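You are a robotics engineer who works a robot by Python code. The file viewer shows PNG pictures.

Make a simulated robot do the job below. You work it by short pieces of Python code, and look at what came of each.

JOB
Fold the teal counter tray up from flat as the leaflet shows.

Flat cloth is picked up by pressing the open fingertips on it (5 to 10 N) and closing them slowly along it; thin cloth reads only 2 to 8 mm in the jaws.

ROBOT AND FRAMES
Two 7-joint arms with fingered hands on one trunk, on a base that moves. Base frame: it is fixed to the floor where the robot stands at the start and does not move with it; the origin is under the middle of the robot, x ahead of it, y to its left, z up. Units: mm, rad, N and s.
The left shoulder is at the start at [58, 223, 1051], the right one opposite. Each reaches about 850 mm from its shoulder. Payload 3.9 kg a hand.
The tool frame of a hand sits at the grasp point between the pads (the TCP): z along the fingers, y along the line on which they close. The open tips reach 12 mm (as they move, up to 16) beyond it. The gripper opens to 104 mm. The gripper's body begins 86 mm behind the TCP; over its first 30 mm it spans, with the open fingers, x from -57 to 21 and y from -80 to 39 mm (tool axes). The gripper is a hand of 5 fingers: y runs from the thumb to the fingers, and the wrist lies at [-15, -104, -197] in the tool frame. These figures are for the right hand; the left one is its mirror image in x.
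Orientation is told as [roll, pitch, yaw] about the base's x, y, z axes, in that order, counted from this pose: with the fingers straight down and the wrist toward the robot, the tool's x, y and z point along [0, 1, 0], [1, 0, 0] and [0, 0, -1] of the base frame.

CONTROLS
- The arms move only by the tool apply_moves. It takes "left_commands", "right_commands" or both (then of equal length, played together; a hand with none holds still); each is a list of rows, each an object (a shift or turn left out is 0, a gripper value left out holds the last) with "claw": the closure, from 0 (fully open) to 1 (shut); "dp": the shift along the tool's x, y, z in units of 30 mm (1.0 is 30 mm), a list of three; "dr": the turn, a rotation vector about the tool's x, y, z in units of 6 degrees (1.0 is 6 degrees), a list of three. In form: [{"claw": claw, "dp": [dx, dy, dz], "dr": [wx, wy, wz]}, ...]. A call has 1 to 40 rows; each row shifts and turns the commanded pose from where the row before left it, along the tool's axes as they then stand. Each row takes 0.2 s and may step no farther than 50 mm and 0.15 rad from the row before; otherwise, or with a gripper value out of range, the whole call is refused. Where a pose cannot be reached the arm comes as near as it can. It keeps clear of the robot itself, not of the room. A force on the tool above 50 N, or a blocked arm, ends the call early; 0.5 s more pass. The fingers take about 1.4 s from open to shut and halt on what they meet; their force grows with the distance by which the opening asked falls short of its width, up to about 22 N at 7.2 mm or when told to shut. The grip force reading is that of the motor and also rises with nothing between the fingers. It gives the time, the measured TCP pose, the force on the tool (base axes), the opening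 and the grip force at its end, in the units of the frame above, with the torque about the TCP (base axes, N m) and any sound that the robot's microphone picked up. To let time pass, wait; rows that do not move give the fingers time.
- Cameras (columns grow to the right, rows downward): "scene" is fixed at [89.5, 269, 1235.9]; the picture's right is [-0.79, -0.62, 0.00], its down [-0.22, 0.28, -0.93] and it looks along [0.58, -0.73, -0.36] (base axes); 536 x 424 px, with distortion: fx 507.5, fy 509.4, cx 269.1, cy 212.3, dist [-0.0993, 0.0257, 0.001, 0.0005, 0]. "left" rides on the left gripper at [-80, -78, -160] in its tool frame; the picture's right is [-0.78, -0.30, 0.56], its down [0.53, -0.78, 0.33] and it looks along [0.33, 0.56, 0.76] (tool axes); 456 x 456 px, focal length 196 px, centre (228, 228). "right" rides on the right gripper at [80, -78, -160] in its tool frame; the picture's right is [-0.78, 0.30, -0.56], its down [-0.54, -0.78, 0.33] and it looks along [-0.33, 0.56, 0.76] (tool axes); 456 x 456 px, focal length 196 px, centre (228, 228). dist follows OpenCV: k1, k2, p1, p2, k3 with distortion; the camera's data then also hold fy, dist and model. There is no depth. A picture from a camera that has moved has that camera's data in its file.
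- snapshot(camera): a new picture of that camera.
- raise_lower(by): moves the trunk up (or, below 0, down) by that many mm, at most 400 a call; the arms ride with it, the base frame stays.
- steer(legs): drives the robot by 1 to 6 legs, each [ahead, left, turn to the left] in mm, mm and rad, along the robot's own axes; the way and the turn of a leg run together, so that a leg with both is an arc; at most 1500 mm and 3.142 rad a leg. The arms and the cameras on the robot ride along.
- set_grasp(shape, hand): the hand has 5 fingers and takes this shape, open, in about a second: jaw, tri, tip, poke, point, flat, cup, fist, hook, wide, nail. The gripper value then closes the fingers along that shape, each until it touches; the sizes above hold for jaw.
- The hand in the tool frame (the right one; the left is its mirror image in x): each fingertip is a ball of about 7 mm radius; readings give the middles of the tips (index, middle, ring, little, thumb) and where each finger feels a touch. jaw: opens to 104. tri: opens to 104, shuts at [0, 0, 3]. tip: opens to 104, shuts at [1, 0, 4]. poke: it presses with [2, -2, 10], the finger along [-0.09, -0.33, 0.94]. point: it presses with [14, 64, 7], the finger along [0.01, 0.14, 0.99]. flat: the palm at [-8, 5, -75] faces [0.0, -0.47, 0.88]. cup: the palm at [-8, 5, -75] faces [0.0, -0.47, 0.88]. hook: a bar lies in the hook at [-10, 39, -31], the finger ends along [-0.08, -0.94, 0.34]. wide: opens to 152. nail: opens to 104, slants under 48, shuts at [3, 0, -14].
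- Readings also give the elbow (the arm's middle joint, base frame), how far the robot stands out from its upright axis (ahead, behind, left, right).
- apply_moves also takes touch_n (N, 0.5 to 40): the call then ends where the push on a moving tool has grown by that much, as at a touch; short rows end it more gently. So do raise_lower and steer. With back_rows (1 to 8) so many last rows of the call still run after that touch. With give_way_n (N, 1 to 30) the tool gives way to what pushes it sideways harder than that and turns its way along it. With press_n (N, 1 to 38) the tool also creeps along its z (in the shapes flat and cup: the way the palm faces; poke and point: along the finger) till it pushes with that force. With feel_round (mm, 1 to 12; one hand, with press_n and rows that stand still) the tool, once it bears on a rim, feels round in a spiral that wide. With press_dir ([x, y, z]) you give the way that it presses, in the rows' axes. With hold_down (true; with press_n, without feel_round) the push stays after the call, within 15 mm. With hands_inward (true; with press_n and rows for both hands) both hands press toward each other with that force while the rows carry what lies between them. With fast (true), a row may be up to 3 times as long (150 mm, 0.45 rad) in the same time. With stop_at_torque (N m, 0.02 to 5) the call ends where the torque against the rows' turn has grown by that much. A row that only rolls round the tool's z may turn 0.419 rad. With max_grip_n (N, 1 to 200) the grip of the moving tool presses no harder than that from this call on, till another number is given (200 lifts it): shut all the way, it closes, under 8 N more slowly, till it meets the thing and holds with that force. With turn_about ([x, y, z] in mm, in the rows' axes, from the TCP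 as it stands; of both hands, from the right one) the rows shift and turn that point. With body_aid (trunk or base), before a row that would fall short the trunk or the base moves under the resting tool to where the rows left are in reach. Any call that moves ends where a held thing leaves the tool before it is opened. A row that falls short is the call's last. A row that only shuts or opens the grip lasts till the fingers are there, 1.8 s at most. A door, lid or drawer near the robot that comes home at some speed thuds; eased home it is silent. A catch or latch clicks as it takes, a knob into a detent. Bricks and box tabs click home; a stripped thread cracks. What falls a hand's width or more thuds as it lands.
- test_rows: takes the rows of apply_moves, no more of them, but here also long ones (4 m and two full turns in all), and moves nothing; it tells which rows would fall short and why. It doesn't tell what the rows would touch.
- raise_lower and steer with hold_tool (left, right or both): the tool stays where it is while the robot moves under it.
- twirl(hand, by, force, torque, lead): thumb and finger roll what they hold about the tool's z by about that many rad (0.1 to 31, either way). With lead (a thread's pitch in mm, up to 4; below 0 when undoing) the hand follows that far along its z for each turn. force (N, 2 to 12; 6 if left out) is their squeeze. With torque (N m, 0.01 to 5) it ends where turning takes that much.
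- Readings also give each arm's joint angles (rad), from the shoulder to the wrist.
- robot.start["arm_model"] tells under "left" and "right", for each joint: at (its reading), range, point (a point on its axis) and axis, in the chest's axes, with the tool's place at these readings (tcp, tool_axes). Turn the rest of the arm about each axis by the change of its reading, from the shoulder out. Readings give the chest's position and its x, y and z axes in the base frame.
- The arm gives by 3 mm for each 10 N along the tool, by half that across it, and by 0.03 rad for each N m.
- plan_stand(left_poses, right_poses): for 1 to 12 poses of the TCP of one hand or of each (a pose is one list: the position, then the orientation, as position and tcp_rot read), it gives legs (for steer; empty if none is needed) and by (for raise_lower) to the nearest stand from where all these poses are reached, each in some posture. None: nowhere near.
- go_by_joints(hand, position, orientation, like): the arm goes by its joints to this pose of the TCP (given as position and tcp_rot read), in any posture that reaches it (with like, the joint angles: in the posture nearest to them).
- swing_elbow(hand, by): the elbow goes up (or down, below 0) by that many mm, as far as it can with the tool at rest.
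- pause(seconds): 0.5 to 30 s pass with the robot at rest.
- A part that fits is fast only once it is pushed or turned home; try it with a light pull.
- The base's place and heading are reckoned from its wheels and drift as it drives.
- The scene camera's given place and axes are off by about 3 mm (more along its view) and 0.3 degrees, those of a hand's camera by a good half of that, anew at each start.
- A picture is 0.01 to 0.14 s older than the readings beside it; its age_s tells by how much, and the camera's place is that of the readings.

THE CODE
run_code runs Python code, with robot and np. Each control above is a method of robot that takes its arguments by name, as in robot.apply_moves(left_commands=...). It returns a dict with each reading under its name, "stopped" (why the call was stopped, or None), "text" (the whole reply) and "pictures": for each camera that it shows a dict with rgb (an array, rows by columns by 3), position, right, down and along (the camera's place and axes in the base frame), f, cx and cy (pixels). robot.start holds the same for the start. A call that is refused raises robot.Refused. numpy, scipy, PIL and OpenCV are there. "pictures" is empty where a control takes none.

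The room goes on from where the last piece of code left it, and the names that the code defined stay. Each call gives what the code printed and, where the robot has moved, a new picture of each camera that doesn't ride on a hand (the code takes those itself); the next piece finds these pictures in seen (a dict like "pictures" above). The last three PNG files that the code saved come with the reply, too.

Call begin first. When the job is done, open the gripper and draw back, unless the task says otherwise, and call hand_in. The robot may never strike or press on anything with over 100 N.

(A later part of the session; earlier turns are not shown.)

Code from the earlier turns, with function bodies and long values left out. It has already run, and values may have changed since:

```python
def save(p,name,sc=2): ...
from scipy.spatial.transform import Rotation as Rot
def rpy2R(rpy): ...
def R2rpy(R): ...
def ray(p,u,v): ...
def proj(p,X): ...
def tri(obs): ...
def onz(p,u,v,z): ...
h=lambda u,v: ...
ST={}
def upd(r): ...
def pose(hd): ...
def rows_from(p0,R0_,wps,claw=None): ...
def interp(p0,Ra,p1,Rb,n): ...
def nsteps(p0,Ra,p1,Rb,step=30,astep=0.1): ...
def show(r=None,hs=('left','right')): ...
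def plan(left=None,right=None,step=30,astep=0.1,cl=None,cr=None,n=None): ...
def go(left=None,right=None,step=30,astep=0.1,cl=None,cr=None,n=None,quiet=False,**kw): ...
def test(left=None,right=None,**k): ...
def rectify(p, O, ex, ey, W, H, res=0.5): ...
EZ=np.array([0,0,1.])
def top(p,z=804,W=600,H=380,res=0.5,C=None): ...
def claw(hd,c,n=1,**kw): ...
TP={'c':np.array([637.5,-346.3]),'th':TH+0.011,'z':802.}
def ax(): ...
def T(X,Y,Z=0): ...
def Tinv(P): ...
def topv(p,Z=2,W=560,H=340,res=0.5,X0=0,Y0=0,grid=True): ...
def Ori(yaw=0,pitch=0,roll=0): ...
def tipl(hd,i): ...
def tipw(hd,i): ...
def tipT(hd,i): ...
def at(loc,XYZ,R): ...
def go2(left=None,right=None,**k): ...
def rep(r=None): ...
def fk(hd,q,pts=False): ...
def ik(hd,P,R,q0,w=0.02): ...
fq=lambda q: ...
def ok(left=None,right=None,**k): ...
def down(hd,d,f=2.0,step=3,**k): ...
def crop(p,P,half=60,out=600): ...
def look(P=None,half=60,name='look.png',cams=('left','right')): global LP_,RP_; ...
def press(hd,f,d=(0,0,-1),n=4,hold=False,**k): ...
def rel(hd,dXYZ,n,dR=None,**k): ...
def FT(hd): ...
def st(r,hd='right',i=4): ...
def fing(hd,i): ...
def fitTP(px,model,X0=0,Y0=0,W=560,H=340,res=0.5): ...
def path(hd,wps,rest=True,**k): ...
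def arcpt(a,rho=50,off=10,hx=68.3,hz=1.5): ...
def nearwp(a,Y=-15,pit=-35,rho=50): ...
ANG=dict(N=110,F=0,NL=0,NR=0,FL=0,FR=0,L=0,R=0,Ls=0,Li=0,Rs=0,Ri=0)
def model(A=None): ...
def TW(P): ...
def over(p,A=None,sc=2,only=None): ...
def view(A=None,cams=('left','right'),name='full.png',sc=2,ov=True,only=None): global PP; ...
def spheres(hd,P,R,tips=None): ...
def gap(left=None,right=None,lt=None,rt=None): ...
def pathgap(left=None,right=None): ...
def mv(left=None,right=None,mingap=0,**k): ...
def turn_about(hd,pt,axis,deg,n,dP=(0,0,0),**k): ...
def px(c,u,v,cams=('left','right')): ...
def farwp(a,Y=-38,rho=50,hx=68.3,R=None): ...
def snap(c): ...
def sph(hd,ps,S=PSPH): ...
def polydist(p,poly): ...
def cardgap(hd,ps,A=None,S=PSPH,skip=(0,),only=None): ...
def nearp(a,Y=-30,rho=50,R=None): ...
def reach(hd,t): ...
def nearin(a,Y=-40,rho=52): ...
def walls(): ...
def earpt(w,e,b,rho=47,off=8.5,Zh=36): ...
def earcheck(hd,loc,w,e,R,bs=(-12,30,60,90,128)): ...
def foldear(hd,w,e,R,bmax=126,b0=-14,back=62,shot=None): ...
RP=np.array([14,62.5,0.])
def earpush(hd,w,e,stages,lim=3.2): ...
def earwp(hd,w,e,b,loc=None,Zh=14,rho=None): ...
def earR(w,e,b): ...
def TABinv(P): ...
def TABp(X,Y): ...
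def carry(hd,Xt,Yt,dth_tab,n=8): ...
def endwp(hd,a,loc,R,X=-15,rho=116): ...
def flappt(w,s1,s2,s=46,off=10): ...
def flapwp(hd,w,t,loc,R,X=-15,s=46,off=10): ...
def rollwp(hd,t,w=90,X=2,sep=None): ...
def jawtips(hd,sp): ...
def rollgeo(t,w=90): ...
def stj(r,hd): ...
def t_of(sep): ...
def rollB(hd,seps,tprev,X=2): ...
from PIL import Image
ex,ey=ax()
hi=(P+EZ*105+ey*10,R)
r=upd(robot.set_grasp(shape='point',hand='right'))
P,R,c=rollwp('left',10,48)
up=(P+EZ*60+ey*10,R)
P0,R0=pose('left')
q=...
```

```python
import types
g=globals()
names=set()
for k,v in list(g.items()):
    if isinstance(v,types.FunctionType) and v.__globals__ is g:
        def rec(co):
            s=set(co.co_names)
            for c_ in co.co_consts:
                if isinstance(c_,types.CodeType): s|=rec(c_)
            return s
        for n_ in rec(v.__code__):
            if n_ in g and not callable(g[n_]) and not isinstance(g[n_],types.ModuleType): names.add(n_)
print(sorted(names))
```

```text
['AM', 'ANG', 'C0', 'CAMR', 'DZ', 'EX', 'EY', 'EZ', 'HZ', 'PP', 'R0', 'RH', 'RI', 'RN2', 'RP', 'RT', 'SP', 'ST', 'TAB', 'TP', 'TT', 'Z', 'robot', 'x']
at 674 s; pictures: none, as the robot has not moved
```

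```python
R0=np.array([[0,1,0],[1,0,0],[0,0,-1.]])
def rpy2R(rpy): return Rot.from_euler('xyz',rpy).as_matrix()@np.array([[0,1,0],[1,0,0],[0,0,-1.]])
Pf,Rf=fk('left',np.array(ST['left_joint angles']));Pm,Rm_=pose('left');print(np.round(Pf-Pm,1),np.round(np.degrees(Rot.from_matrix(Rf.T@Rm_).magnitude()),2))
print([tipT('left',i) for i in range(5)],tipT('right',0))
P,R,c=rollwp('left',10,48)
up=(P+EZ*70+ey*10,R);print(Tinv(up[0]))
print(robot.test_rows(**plan(up,None,20,0.08))['text'])
q=np.array(ST['left_joint angles'])
for Pp,Rr in [w[:2] for w in interp(Pm,Rm_,up[0],up[1],8)]:
    q,e=ik('left',Pp,Rr,q);print(Tinv(Pp),fq(q),round(e,3),[Tinv(Pp+Rr@np.array(t_)) for t_ in (ST['left_fingertips'][1],ST['left_fingertips'][4])])
```

```text
[-0.7  1.3 -0.1] 0.23
[array([-141.1,  148.2,  176.5]), array([-125.5,  149.2,  185.5]), array([-112.9,  150.7,  196.2]), array([-106.2,  149.9,  215.4]), array([-137.6,  215. ,  173.3])] [-18.9 -76.3 125.3]
[-10.1 231.2 147.8]
every row is in reach
left fingertips at the last pose, as now bent (base frame): [[632.0, -48.0, 960.0], [649.0, -50.0, 960.0], [665.0, -51.0, 963.0], [681.0, -49.0, 976.0], [644.0, 11.0, 931.0]]
[-121.9  187.9  176. ] [1.4, 1.46, -0.91, 1.92, 2.22, -1.18, -1.29] 0.0 [array([-109.7,  155.5,  182.3]), array([-121.6,  220.8,  167.7])]
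[-105.9  194.   172. ] [1.41, 1.39, -0.91, 1.8, 2.25, -1.26, -1.31] 0.0 [array([-93.9, 161.8, 179. ]), array([-105.6,  226.6,  162.1])]
[-89.9 200.2 167.9] [1.41, 1.31, -0.93, 1.67, 2.27, -1.34, -1.33] 0.0 [array([-78. , 168.1, 175.8]), array([-89.8, 232.2, 156.6])]
[-74.  206.4 163.9] [1.43, 1.23, -0.94, 1.53, 2.29, -1.42, -1.35] 0.0 [array([-62.1, 174.5, 172.5]), array([-74. , 237.9, 151. ])]
[-58.  212.6 159.9] [1.45, 1.15, -0.95, 1.38, 2.31, -1.51, -1.36] 0.0 [array([-46.1, 180.9, 169.2]), array([-58.4, 243.4, 145.6])]
[-42.  218.8 155.9] [1.48, 1.07, -0.97, 1.21, 2.32, -1.6, -1.38] 0.0 [array([-30. , 187.3, 166. ]), array([-42.8, 248.9, 140.2])]
[-26.1 225.  151.8] [1.51, 0.97, -0.98, 1.02, 2.33, -1.7, -1.41] 0.0 [array([-13.9, 193.8, 162.7]), array([-27.4, 254.4, 134.8])]
[-10.1 231.2 147.8] [1.56, 0.86, -1.0, 0.78, 2.32, -1.82, -1.45] 0.0 [array([  2.2, 200.3, 159.4]), array([-12. , 259.7, 129.5])]
at 674 s; pictures: scene
```

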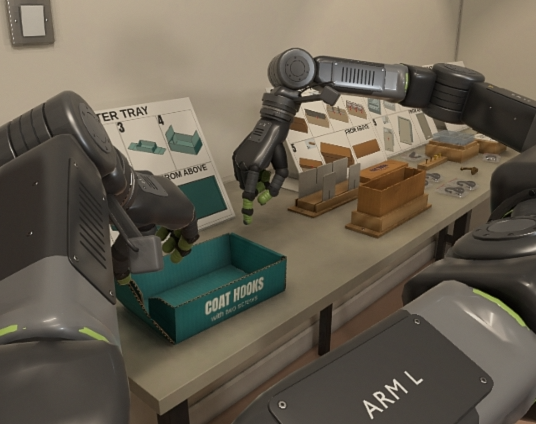

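```python
r=mv(left=up,step=20);stj(r,'left')
hold=at(RP,(4,-16,9),Ori(58,5));print(cardgap('right',hold),cardgap('right',(hold[0]+EZ*30,hold[1])),cardgap('right',(hold[0]+EZ*60,hold[1])))
r=mv(right=(hold[0]+EZ*110,hold[1]),step=25);st(r,'right',0)
view(ANG,cams=('left','right'))
```

```text
mid [  3.6 201.6 159.2] thb [-10.7 261.  129.5] F [ 0.3 -0.4  0.3] w 51.5 g 0.1 tch None hold [-0.  -0.7  0.3]
(7.0, 16, 'Ri') (21.9, 15, 'Ri') (46.4, 9, 'Ri')
right tip [  4.2 -15.8 117. ] loc [14.2 63.   0.6] F [0.4 0.4 0.3] touch None
at 681 s; pictures: scene, full.png
```

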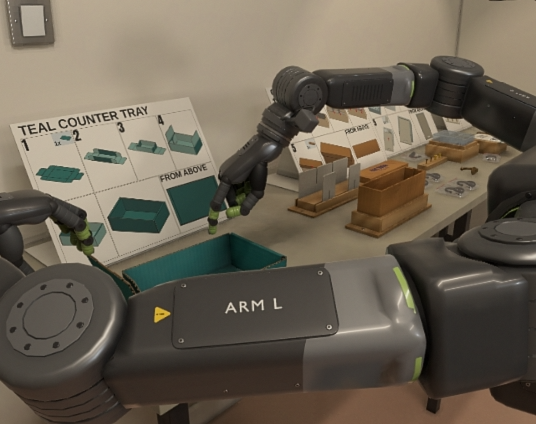

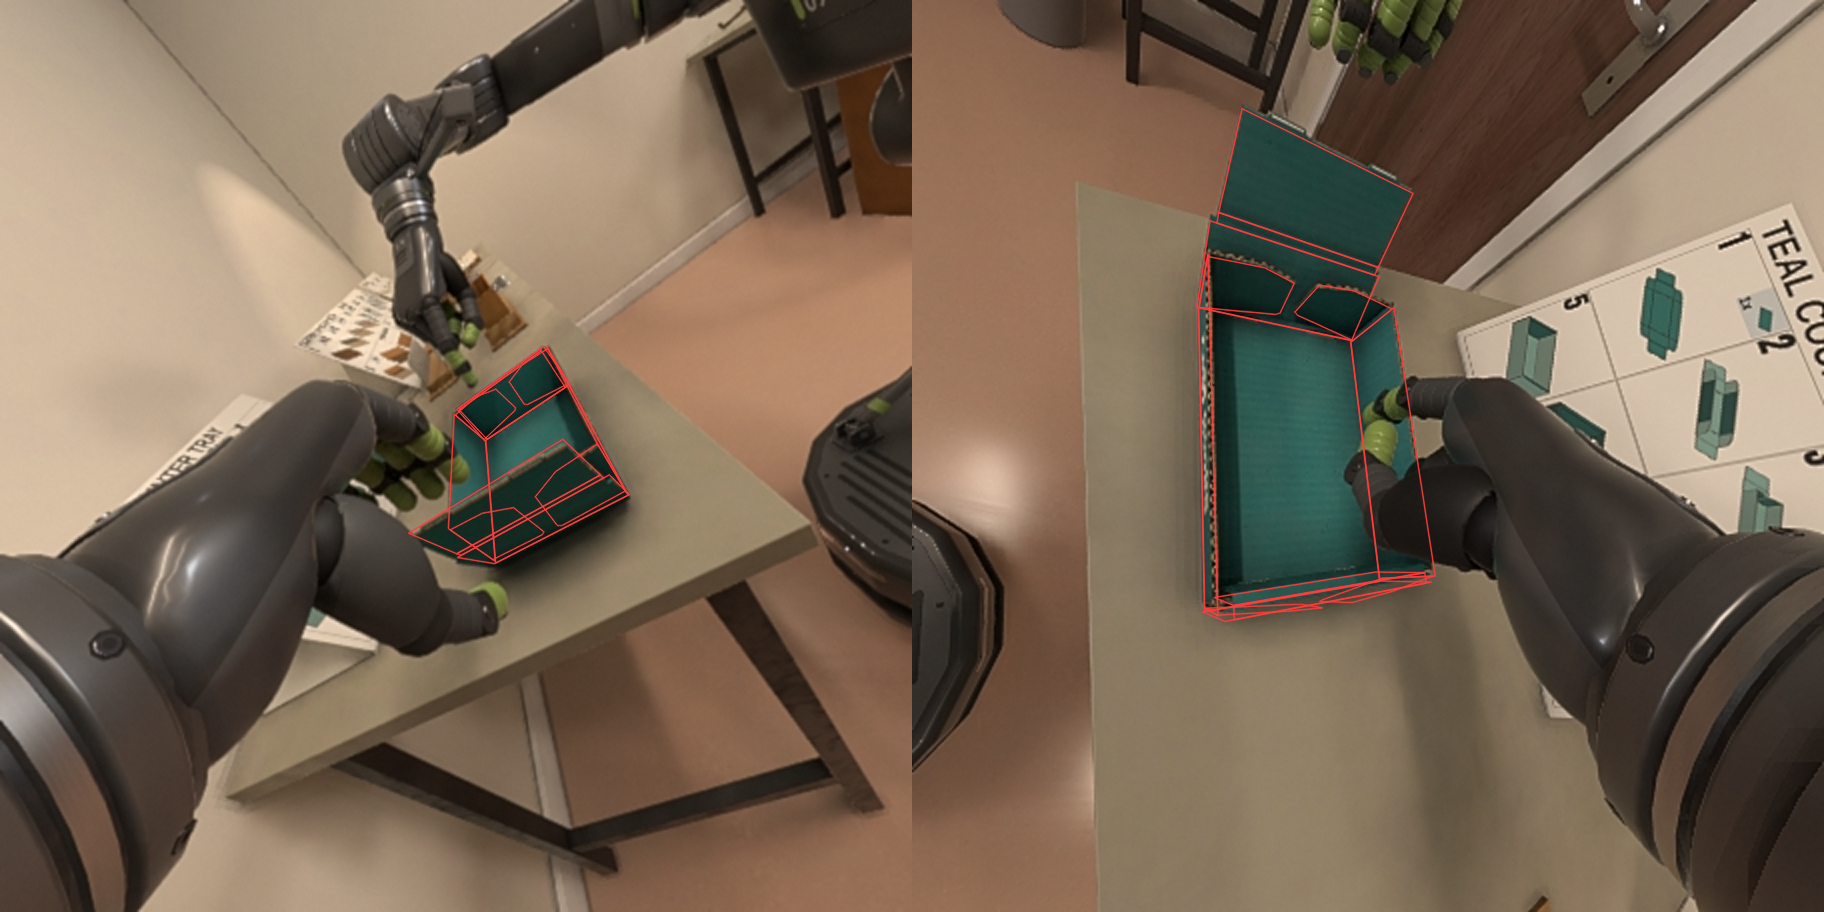

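```python
hold=at(RP,(4,-13,9),Ori(58,5))
r=mv(right=(hold[0]+EZ*12,hold[1]),step=15);st(r,'right',0)
r=rel('right',(0,0,-16),6,touch_n=3);st(r,'right',0)
r=press('right',14,n=14,hold=True);st(r,'right',0)
view(ANG,cams=('right',),sc=3)
Image.fromarray(topv(PP['right'],2,H=240)).save('top.png')
```

```text
right tip [  3.6 -12.9  20.8] loc [14.2 63.   0.6] F [0.6 0.4 0. ] touch None
STOPPED stopped in row 6 (right hand): the force on the tool changed by as much as was asked; the 
right tip [  4.  -14.4   8.8] loc [14.2 63.   0.6] F [-0.4  0.5  0.3] touch [[13.0, 63.1, 5.3], None, None, [-36.6, -10.8, -48.6], None]
right tip [  4.7 -11.9   7. ] loc [14.2 63.   0.6] F [-2.9 -3.2 14.1] touch [[15.2, 68.1, 4.3], None, None, [-39.7, -12.2, -53.2], None]
at 688 s; pictures: scene, full.png, top.png
```

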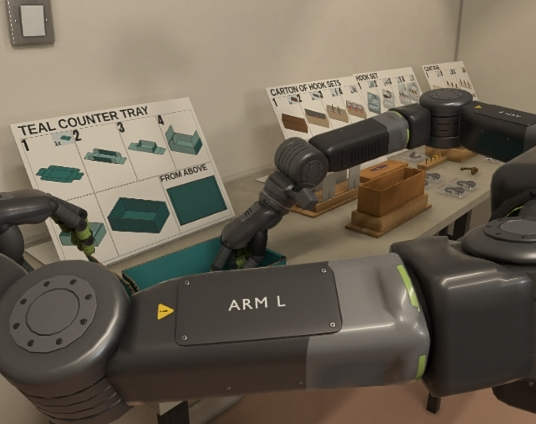

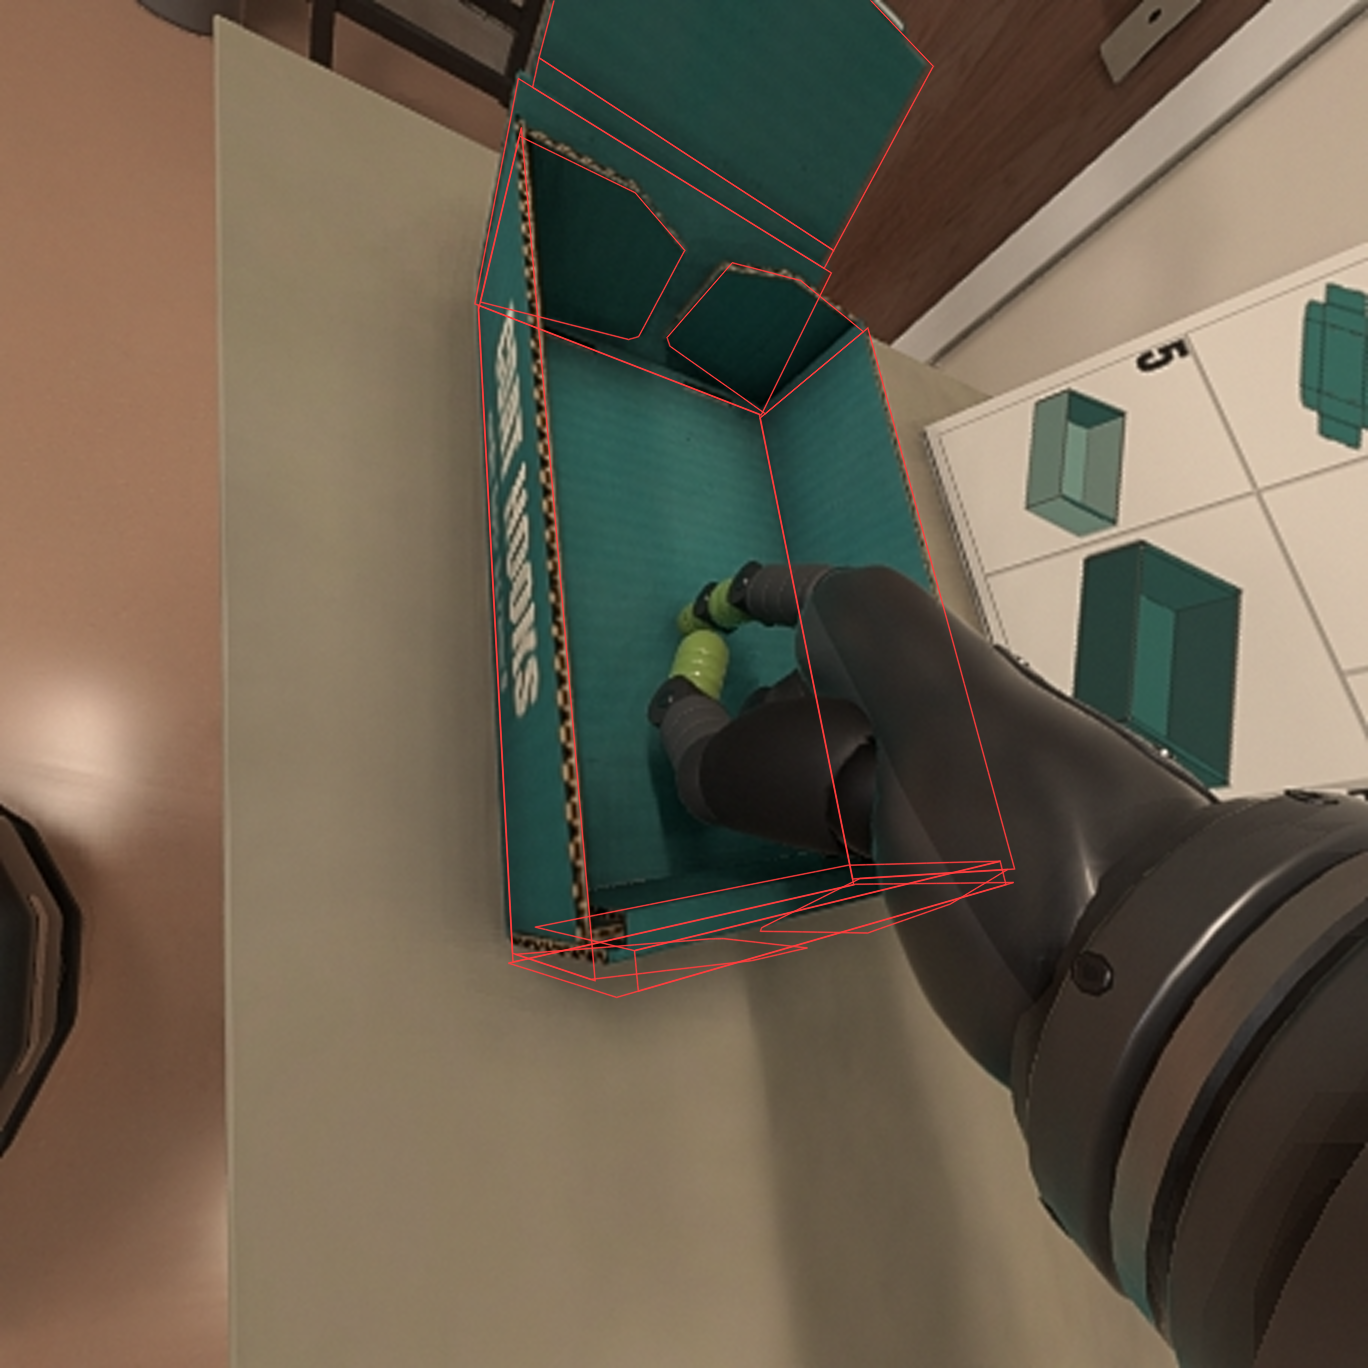

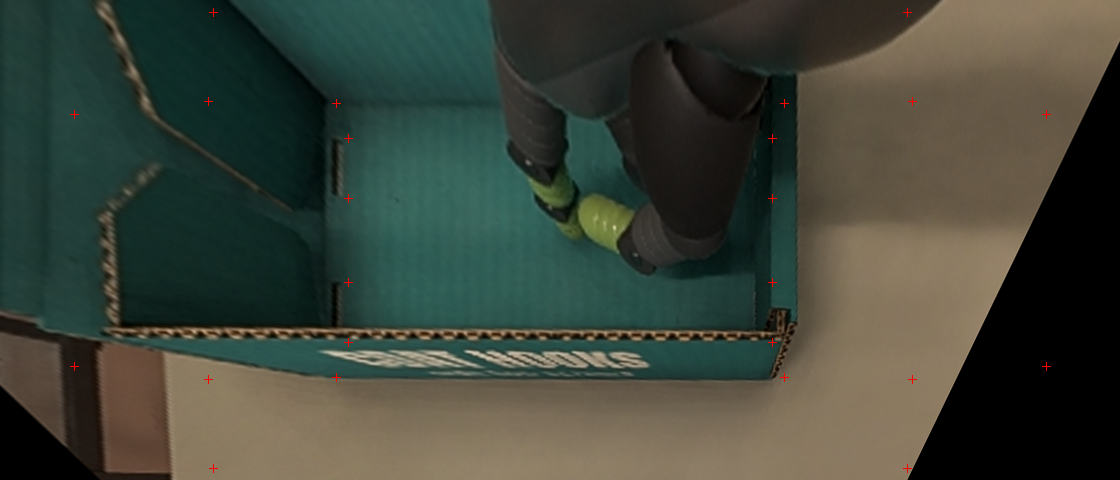

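```python
TP['c']=T(0,5)[:2]
Pr,Rr=pose('right')
for t_ in r['right_touch']:
    if t_ is not None: print('touch',Tinv(Pr+Rr@np.array(t_)))
print([tipT('right',i) for i in range(5)])
print(cardgap('right',(Pr,Rr)))
```

```text
touch [  6.4 -12.2   3. ]
touch [  12.1 -106.8   64.6]
[array([  4.7, -16.9,   7. ]), array([-11.2, -85.6,  68.4]), array([  2.3, -95.8,  74.4]), array([  12.1, -102.4,   78.2]), array([-15.5, -40.7,  35.9])]
(2.0, 16, 'Ri')
at 688 s; pictures: none, as the robot has not moved
```

```python
hold=at(RP,(4,-16,9),Ori(58,11))
gs=[]
for tt,w in [(20,90),(45,90),(70,90),(90,90),(120,90),(150,90),(176,90)]:
    Pp,Rr,cc=rollwp('left',tt,w);sp=66.2-(cc-0.5)*102
    gs.append(gap((Pp,Rr),hold,lt=jawtips('left',sp)))
print(gs,cardgap('right',hold),reach('right',hold))
r=rel('right',(0,0,28),5,rest=1);st(r,'right',0)
r=mv(right=(hold[0]+EZ*12,hold[1]),step=15);st(r,'right',0)
r=rel('right',(0,0,-16),6,touch_n=3);st(r,'right',0)
r=press('right',14,n=14,hold=True);st(r,'right',0)
view(ANG,cams=('right',),sc=2)
Image.fromarray(topv(PP['right'],2,H=240)).save('top.png')
```

```text
[(np.float64(96.2), 12, 0), (np.float64(74.9), 12, 0), (np.float64(57.9), 12, 0), (np.float64(52.1), 12, 0), (np.float64(51.2), 1, 4), (np.float64(30.8), 1, 0), (np.float64(23.7), 1, 0)] (12.4, 15, 'Ri') ([1.84, 0.27, -1.76, 1.47, 1.57, -0.97, 0.27], np.float64(0.0))
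right tip [  5.4 -18.5  25.1] loc [14.2 63.   0.6] F [ 0.6  0.7 -1.3] touch None
right tip [  3.5 -16.2  19.4] loc [14.2 63.   0.6] F [-0.1  0.4 -0.6] touch None
STOPPED stopped in row 6 (right hand): the force on the tool changed by as much as was asked; the 
right tip [  3.4 -15.3   9. ] loc [14.8 62.   0.3] F [-0.4 -1.1  0.4] touch [[12.2, 66.9, 4.6], None, None, None, None]
right tip [  6.6 -13.3  10. ] loc [13.9 64.3 -0.6] F [-3.2 -4.2 13.4] touch [[12.1, 69.6, 5.2], None, None, None, None]
at 696 s; pictures: scene, full.png, top.png
```

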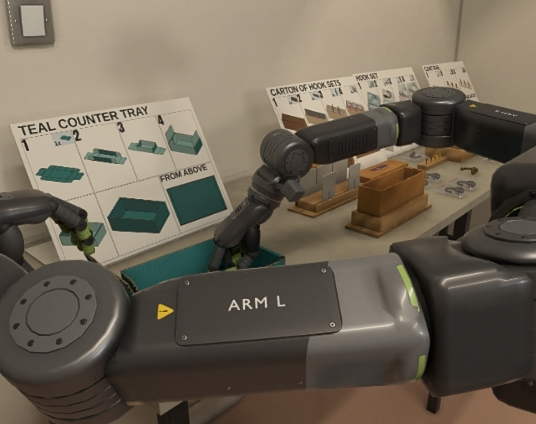

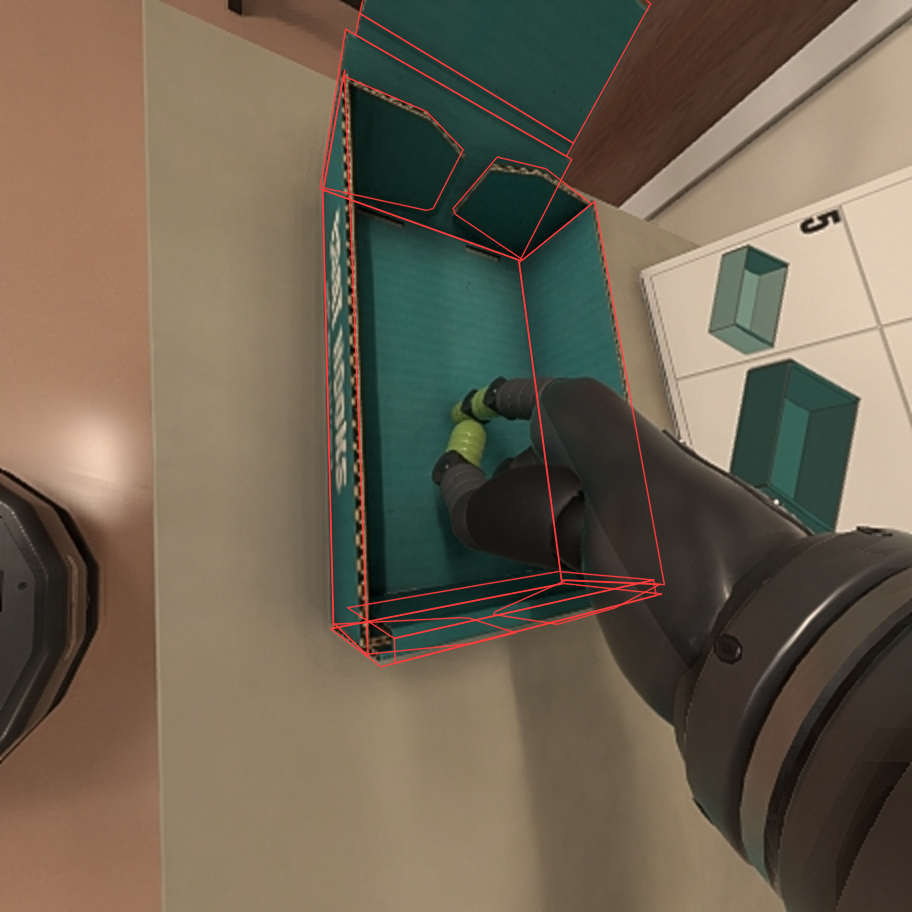

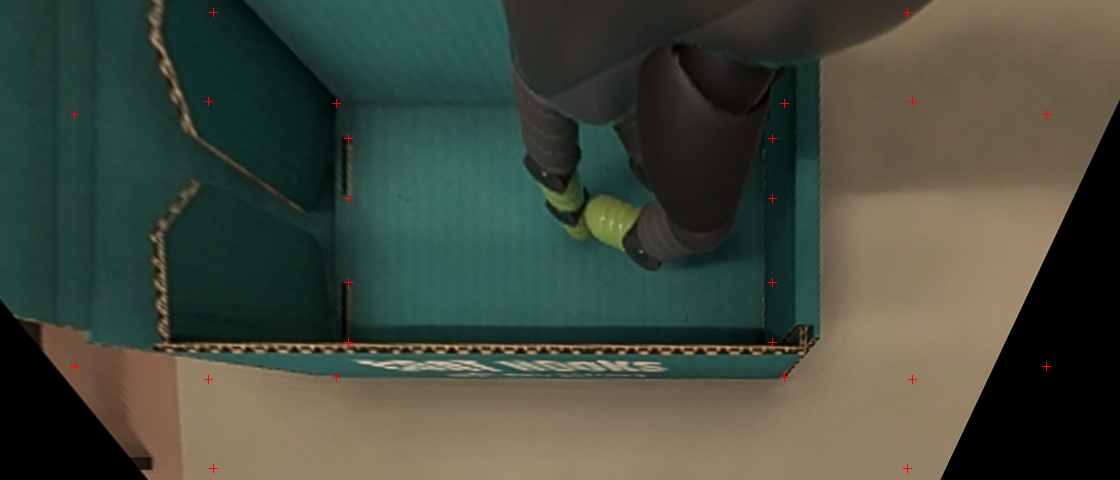

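```python
P,R,c=rollwp('left',10,48)
r=mv(left=(P,R),step=15);stj(r,'left')
r=path('left',[rollwp('left',np.interp(w,[50,90],[10,20]),w)[:2] for w in np.linspace(52,90,10)]);stj(r,'left')
A=dict(ANG);A.update(L=90,Ls=10,Li=10)
view(A,cams=('left','right'))
```

```text
mid [  2.7 190.1  88.8] thb [-11.7 249.5  59.1] F [ 0.8 -0.3 -0.1] w 51.5 g 0.1 tch None hold [-2.7 -3.2 14.5]
mid [  2.5 104.  119.6] thb [-11.4 163.5  89.6] F [0.9 1.6 0.8] w 52.2 g 0.1 tch [1, 1, 0, 0, 0] hold [-0.8 -2.4 14.9]
at 701 s; pictures: scene, full.png
```

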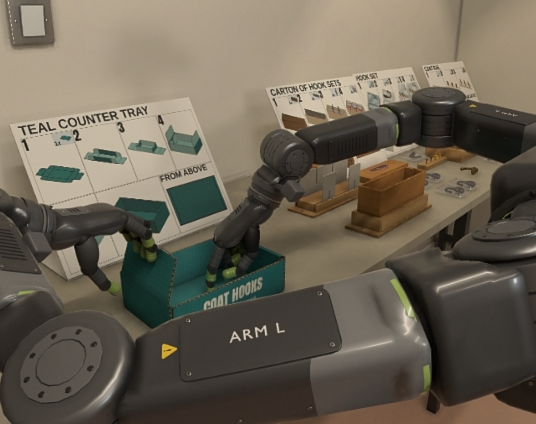

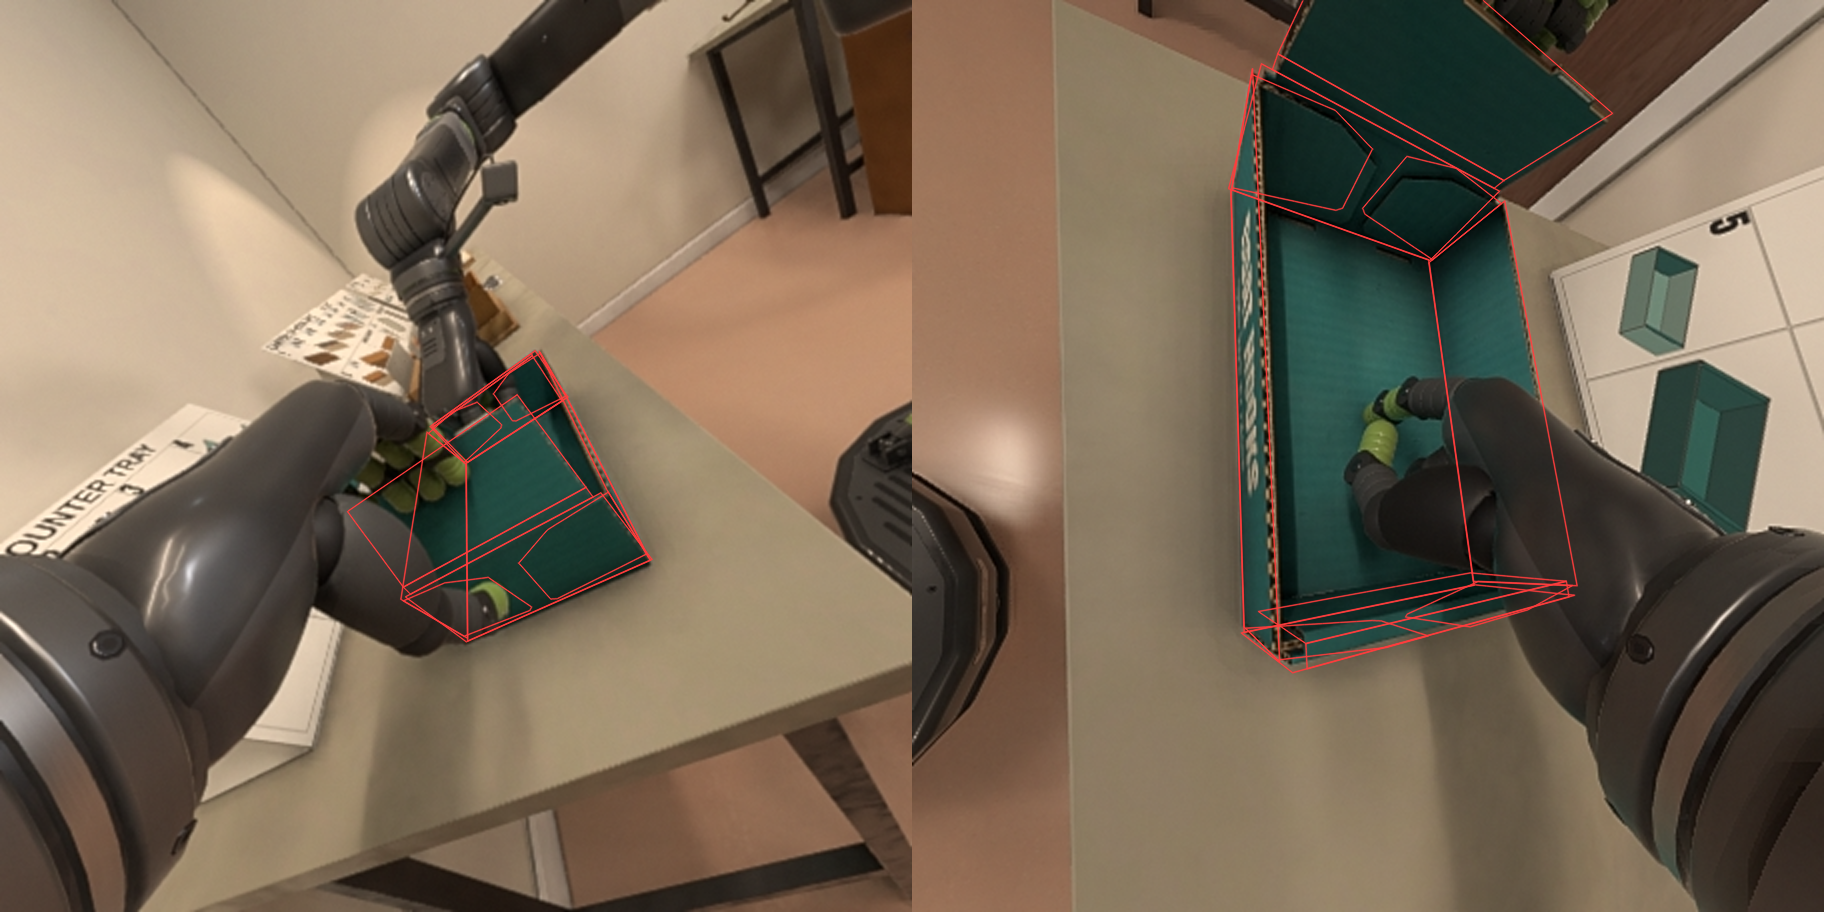

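```python
r=path('left',[rollwp('left',tt)[:2] for tt in np.linspace(25,55,7)]);stj(r,'left')
r=path('left',[rollwp('left',tt)[:2] for tt in np.linspace(60,90,7)]);stj(r,'left')
A=dict(ANG);A.update(L=90,Ls=45,Li=45)
view(A,cams=('left','right'))
```

```text
mid [  0.4  76.8 104.1] thb [-13.9 136.9  75.7] F [-0.5  2.4  0.5] w 53.1 g 0.1 tch [1, 0, 0, 0, 0] hold [-1.  -2.1 15.5]
mid [ 3.7 59.2 79.3] thb [-10.7 122.   54.7] F [0.6 1.3 1.1] w 52.0 g 0.1 tch [0, 1, 0, 0, 0] hold [-0.8 -1.3 13.9]
at 705 s; pictures: scene, full.png
```

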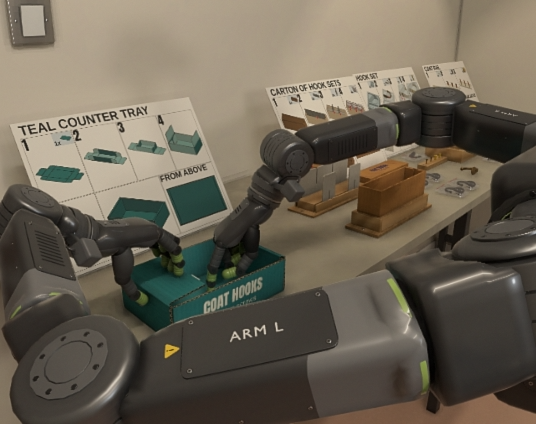

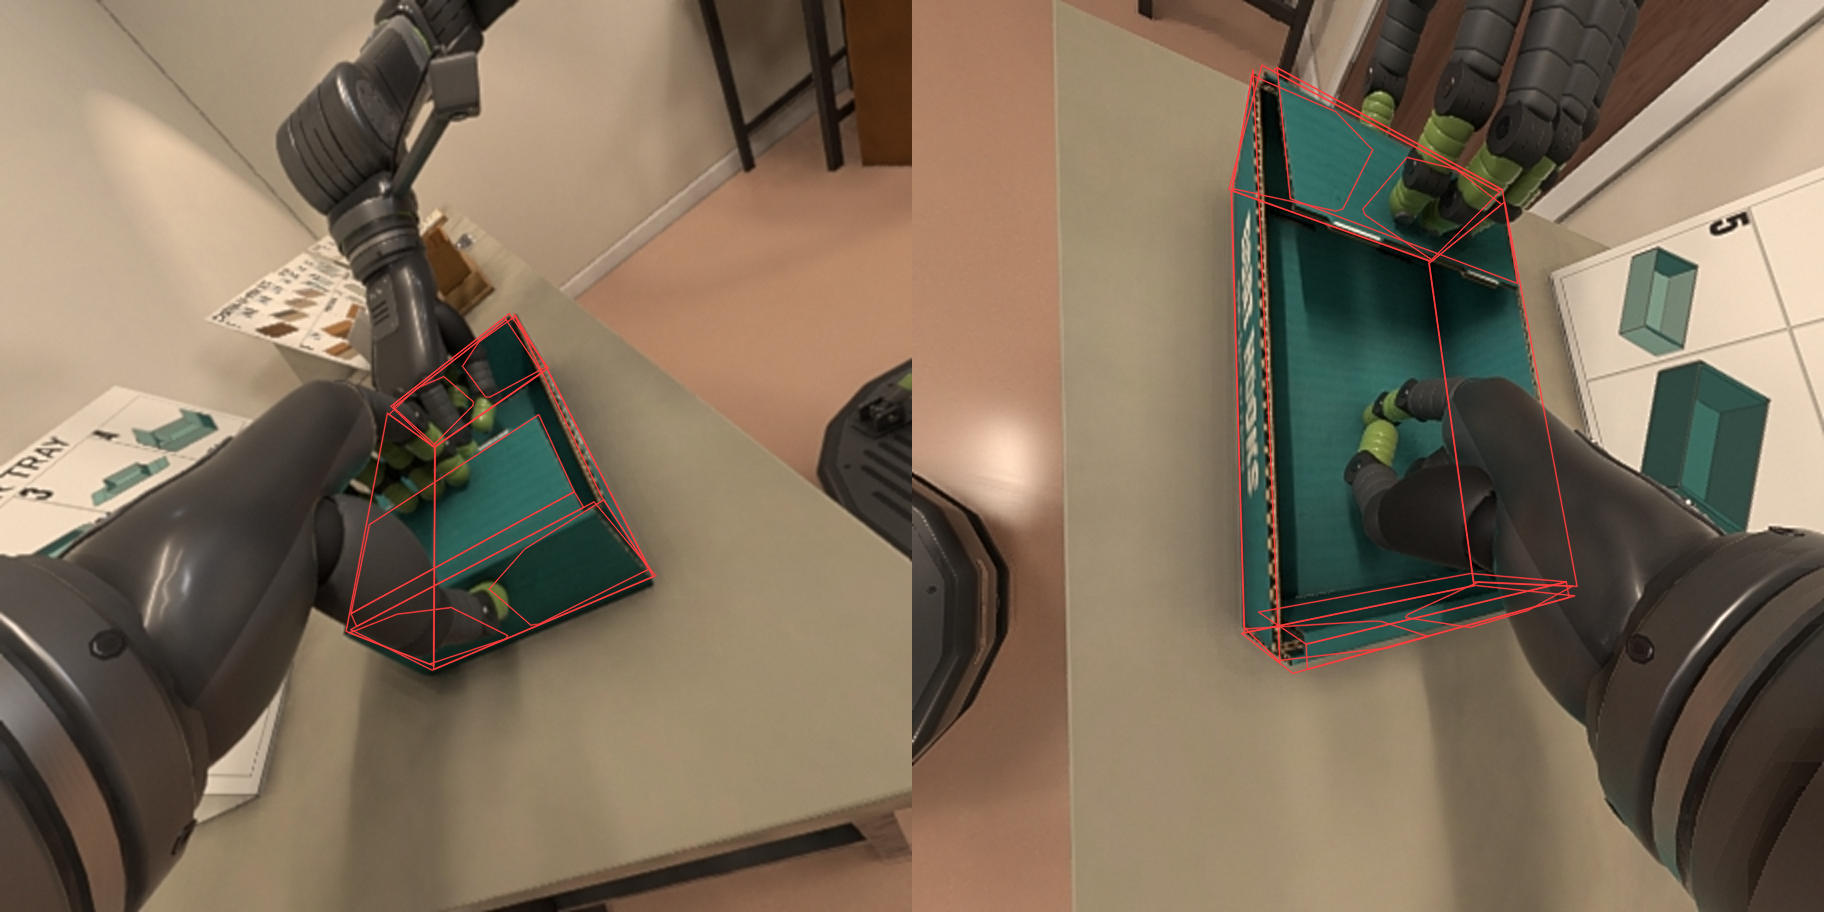

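```python
t=rollB('left',[62.7,59.2],90)
t=rollB('left',[55.7,52.2],t)
A=dict(ANG);A.update(L=90,Ls=t/2,Li=t/2)
view(A,cams=('left','right'))
```

```text
115 mid [ 1.8 62.4 58.6] thb [-10.3 121.5  50.2] F [-0.2 -1.1  1.7] w 45.0 g 0.0 tch [0, 1, 0, 0, 0] hold [-0.2 -0.5 14.6]
133 mid [ 1.9 68.1 45.5] thb [-10.7 120.2  46.1] F [ 0.  -1.   2.4] w 37.2 g 0.9 tch [0, 1, 0, 0, 1] hold [-0.2 -1.4 13. ]
at 710 s; pictures: scene, full.png
```

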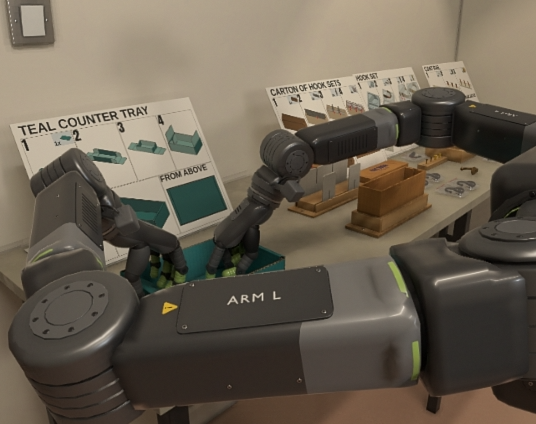

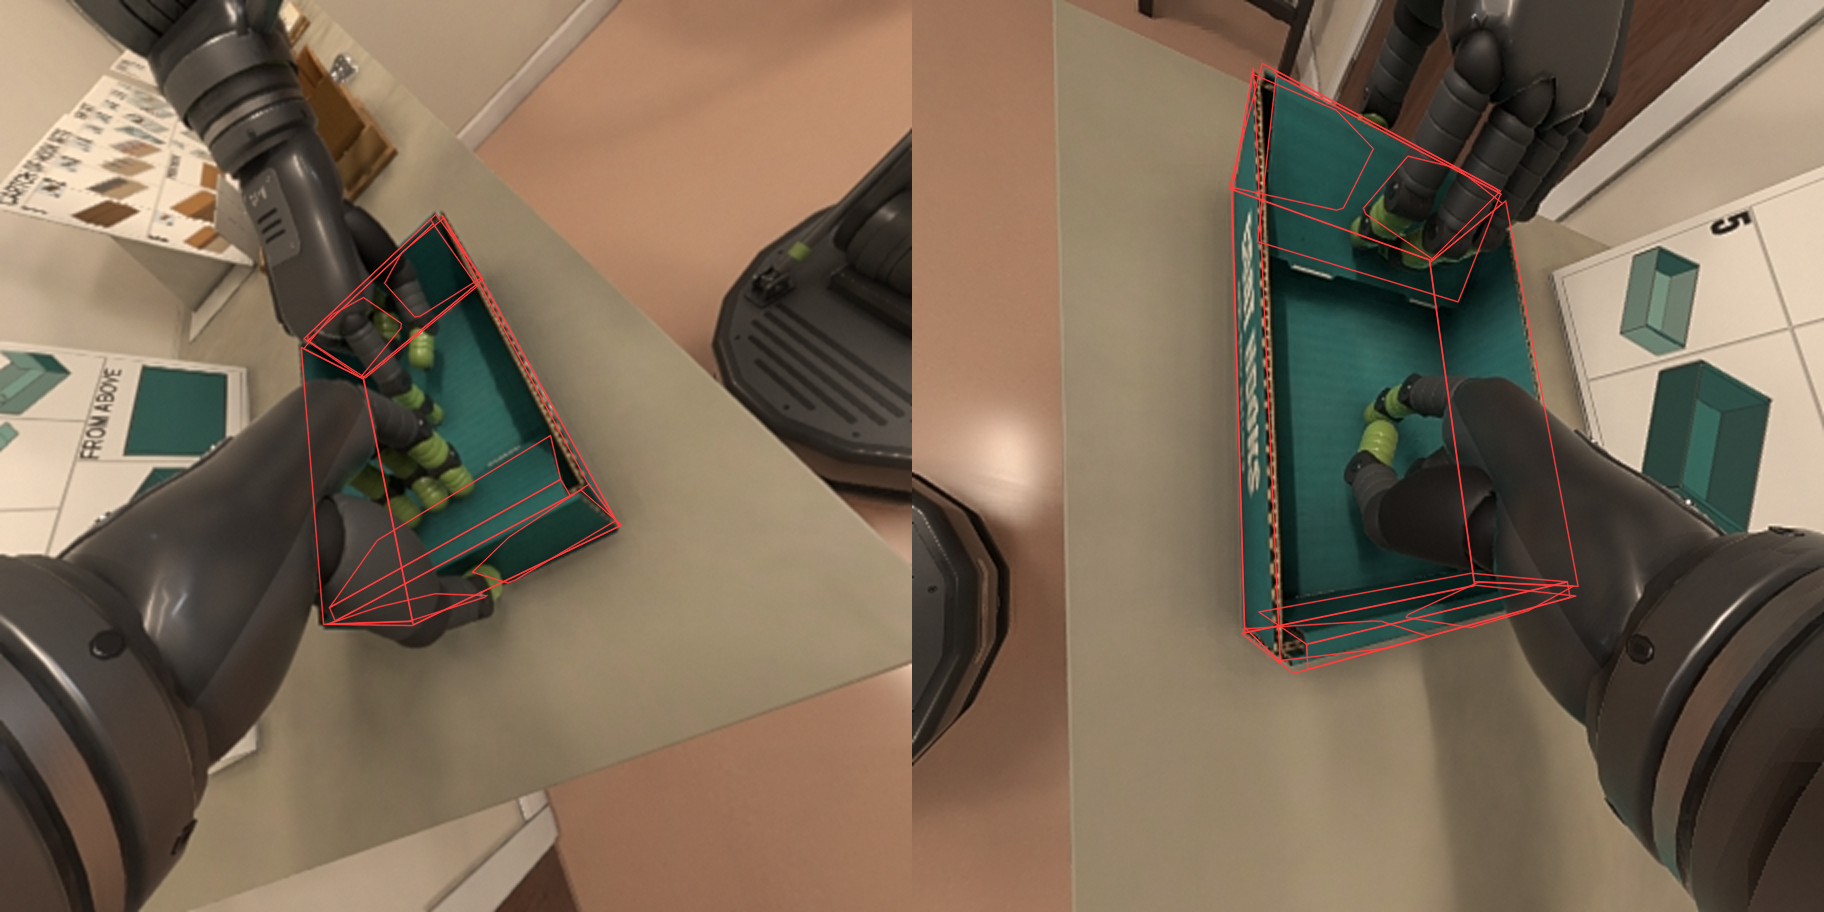

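```python
t=rollB('left',[48.7,45.2],t)
t=rollB('left',[41.7,38.2],t)
t=rollB('left',[34.7],t)
t=rollB('left',[31.2],t)
print(gap())
view(cams=('left','right'),ov=False)
p=PP['right']['rgb']
Image.fromarray(p[20:170,150:320]).resize((1020,900),Image.LANCZOS).save('z.png')
```

```text
148 mid [ 2.2 79.7 36.9] thb [ -9.9 121.4  42.5] F [ 0.1 -1.4  2. ] w 27.3 g 1.2 tch [1, 1, 0, 0, 1] hold [ 0.1 -1.2 14.4]
160 mid [ 1.8 81.  31.4] thb [-10.8 119.5  38.2] F [0.  1.2 3.4] w 25.8 g 7.5 tch [1, 0, 1, 0, 1] hold [-0.3 -0.3 14.4]
166 mid [ 1.1 85.7 33. ] thb [-11.7 120.   39.1] F [ 1.8 -1.1  4.1] w 21.4 g 2.7 tch [1, 1, 1, 0, 1] hold [-0.5 -0.8 15.1]
171 mid [ 1.6 87.4 31.3] thb [ -9.5 120.1  38.1] F [-1.5 -2.7  8.1] w 20.1 g 11.4 tch [1, 1, 1, 0, 1] hold [ 0.7 -0.6 13.5]
(np.float64(25.5), 1, 0)
at 717 s; pictures: scene, full.png, z.png
```

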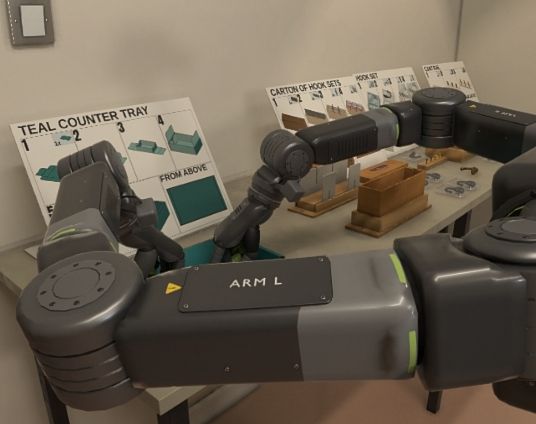

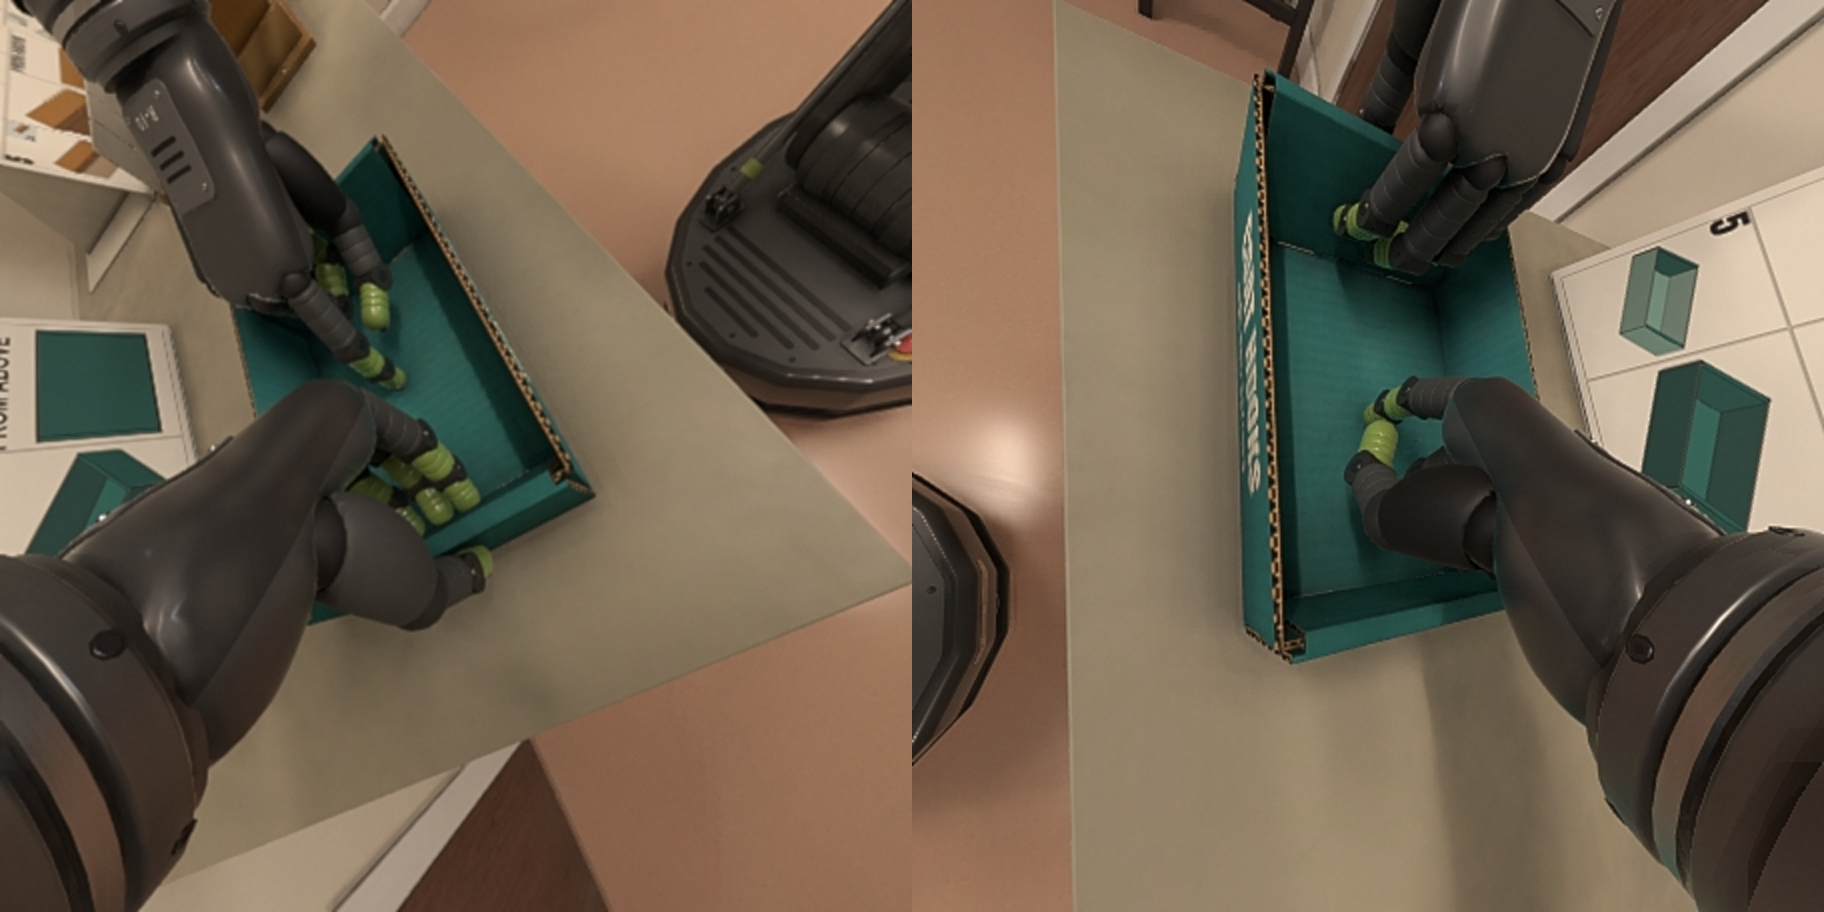

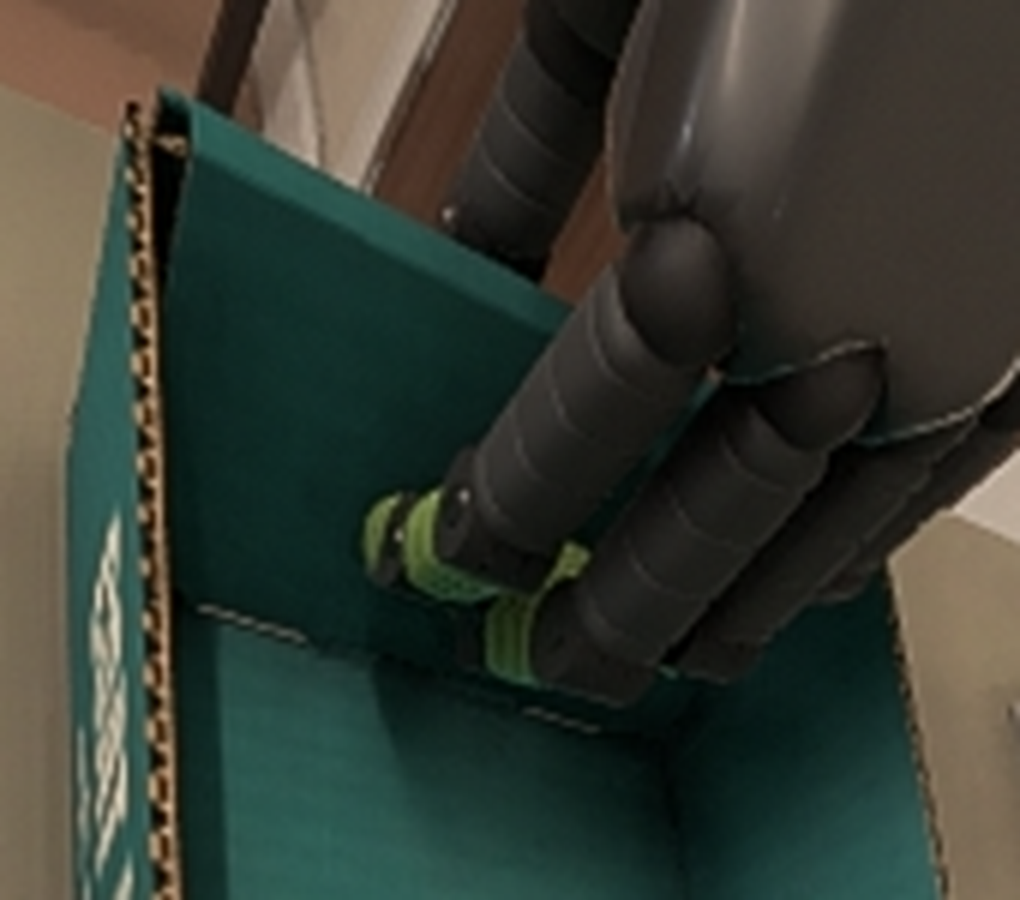

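```python
r=rel('left',(0,0,3),3,rest=1);stj(r,'left')
r=claw('left',0.877,4);stj(r,'left')
r=claw('left',0.912,4);stj(r,'left')
view(cams=('left','right'),ov=False)
p=PP['right']['rgb']
Image.fromarray(p[20:170,150:320]).resize((1020,900),Image.LANCZOS).save('z.png')
```

```text
mid [ 1.6 87.6 31.7] thb [ -9.7 119.2  38.5] F [-0.5 -2.7  4.6] w 19.9 g 10.7 tch [1, 1, 1, 0, 1] hold [ 0.5  0.9 13.4]
mid [ 1.2 90.7 32.9] thb [ -9.4 120.   39.1] F [-0.5 -1.   4.4] w 17.6 g 14.3 tch [1, 1, 1, 0, 1] hold [ 0.9  0.6 13.5]
mid [ 1.7 92.3 31. ] thb [ -9.6 119.6  37.9] F [-1.7  1.7  4.6] w 16.7 g 22.0 tch [1, 1, 1, 0, 1] hold [-0.5 -1.1 14.9]
at 721 s; pictures: scene, full.png, z.png
```

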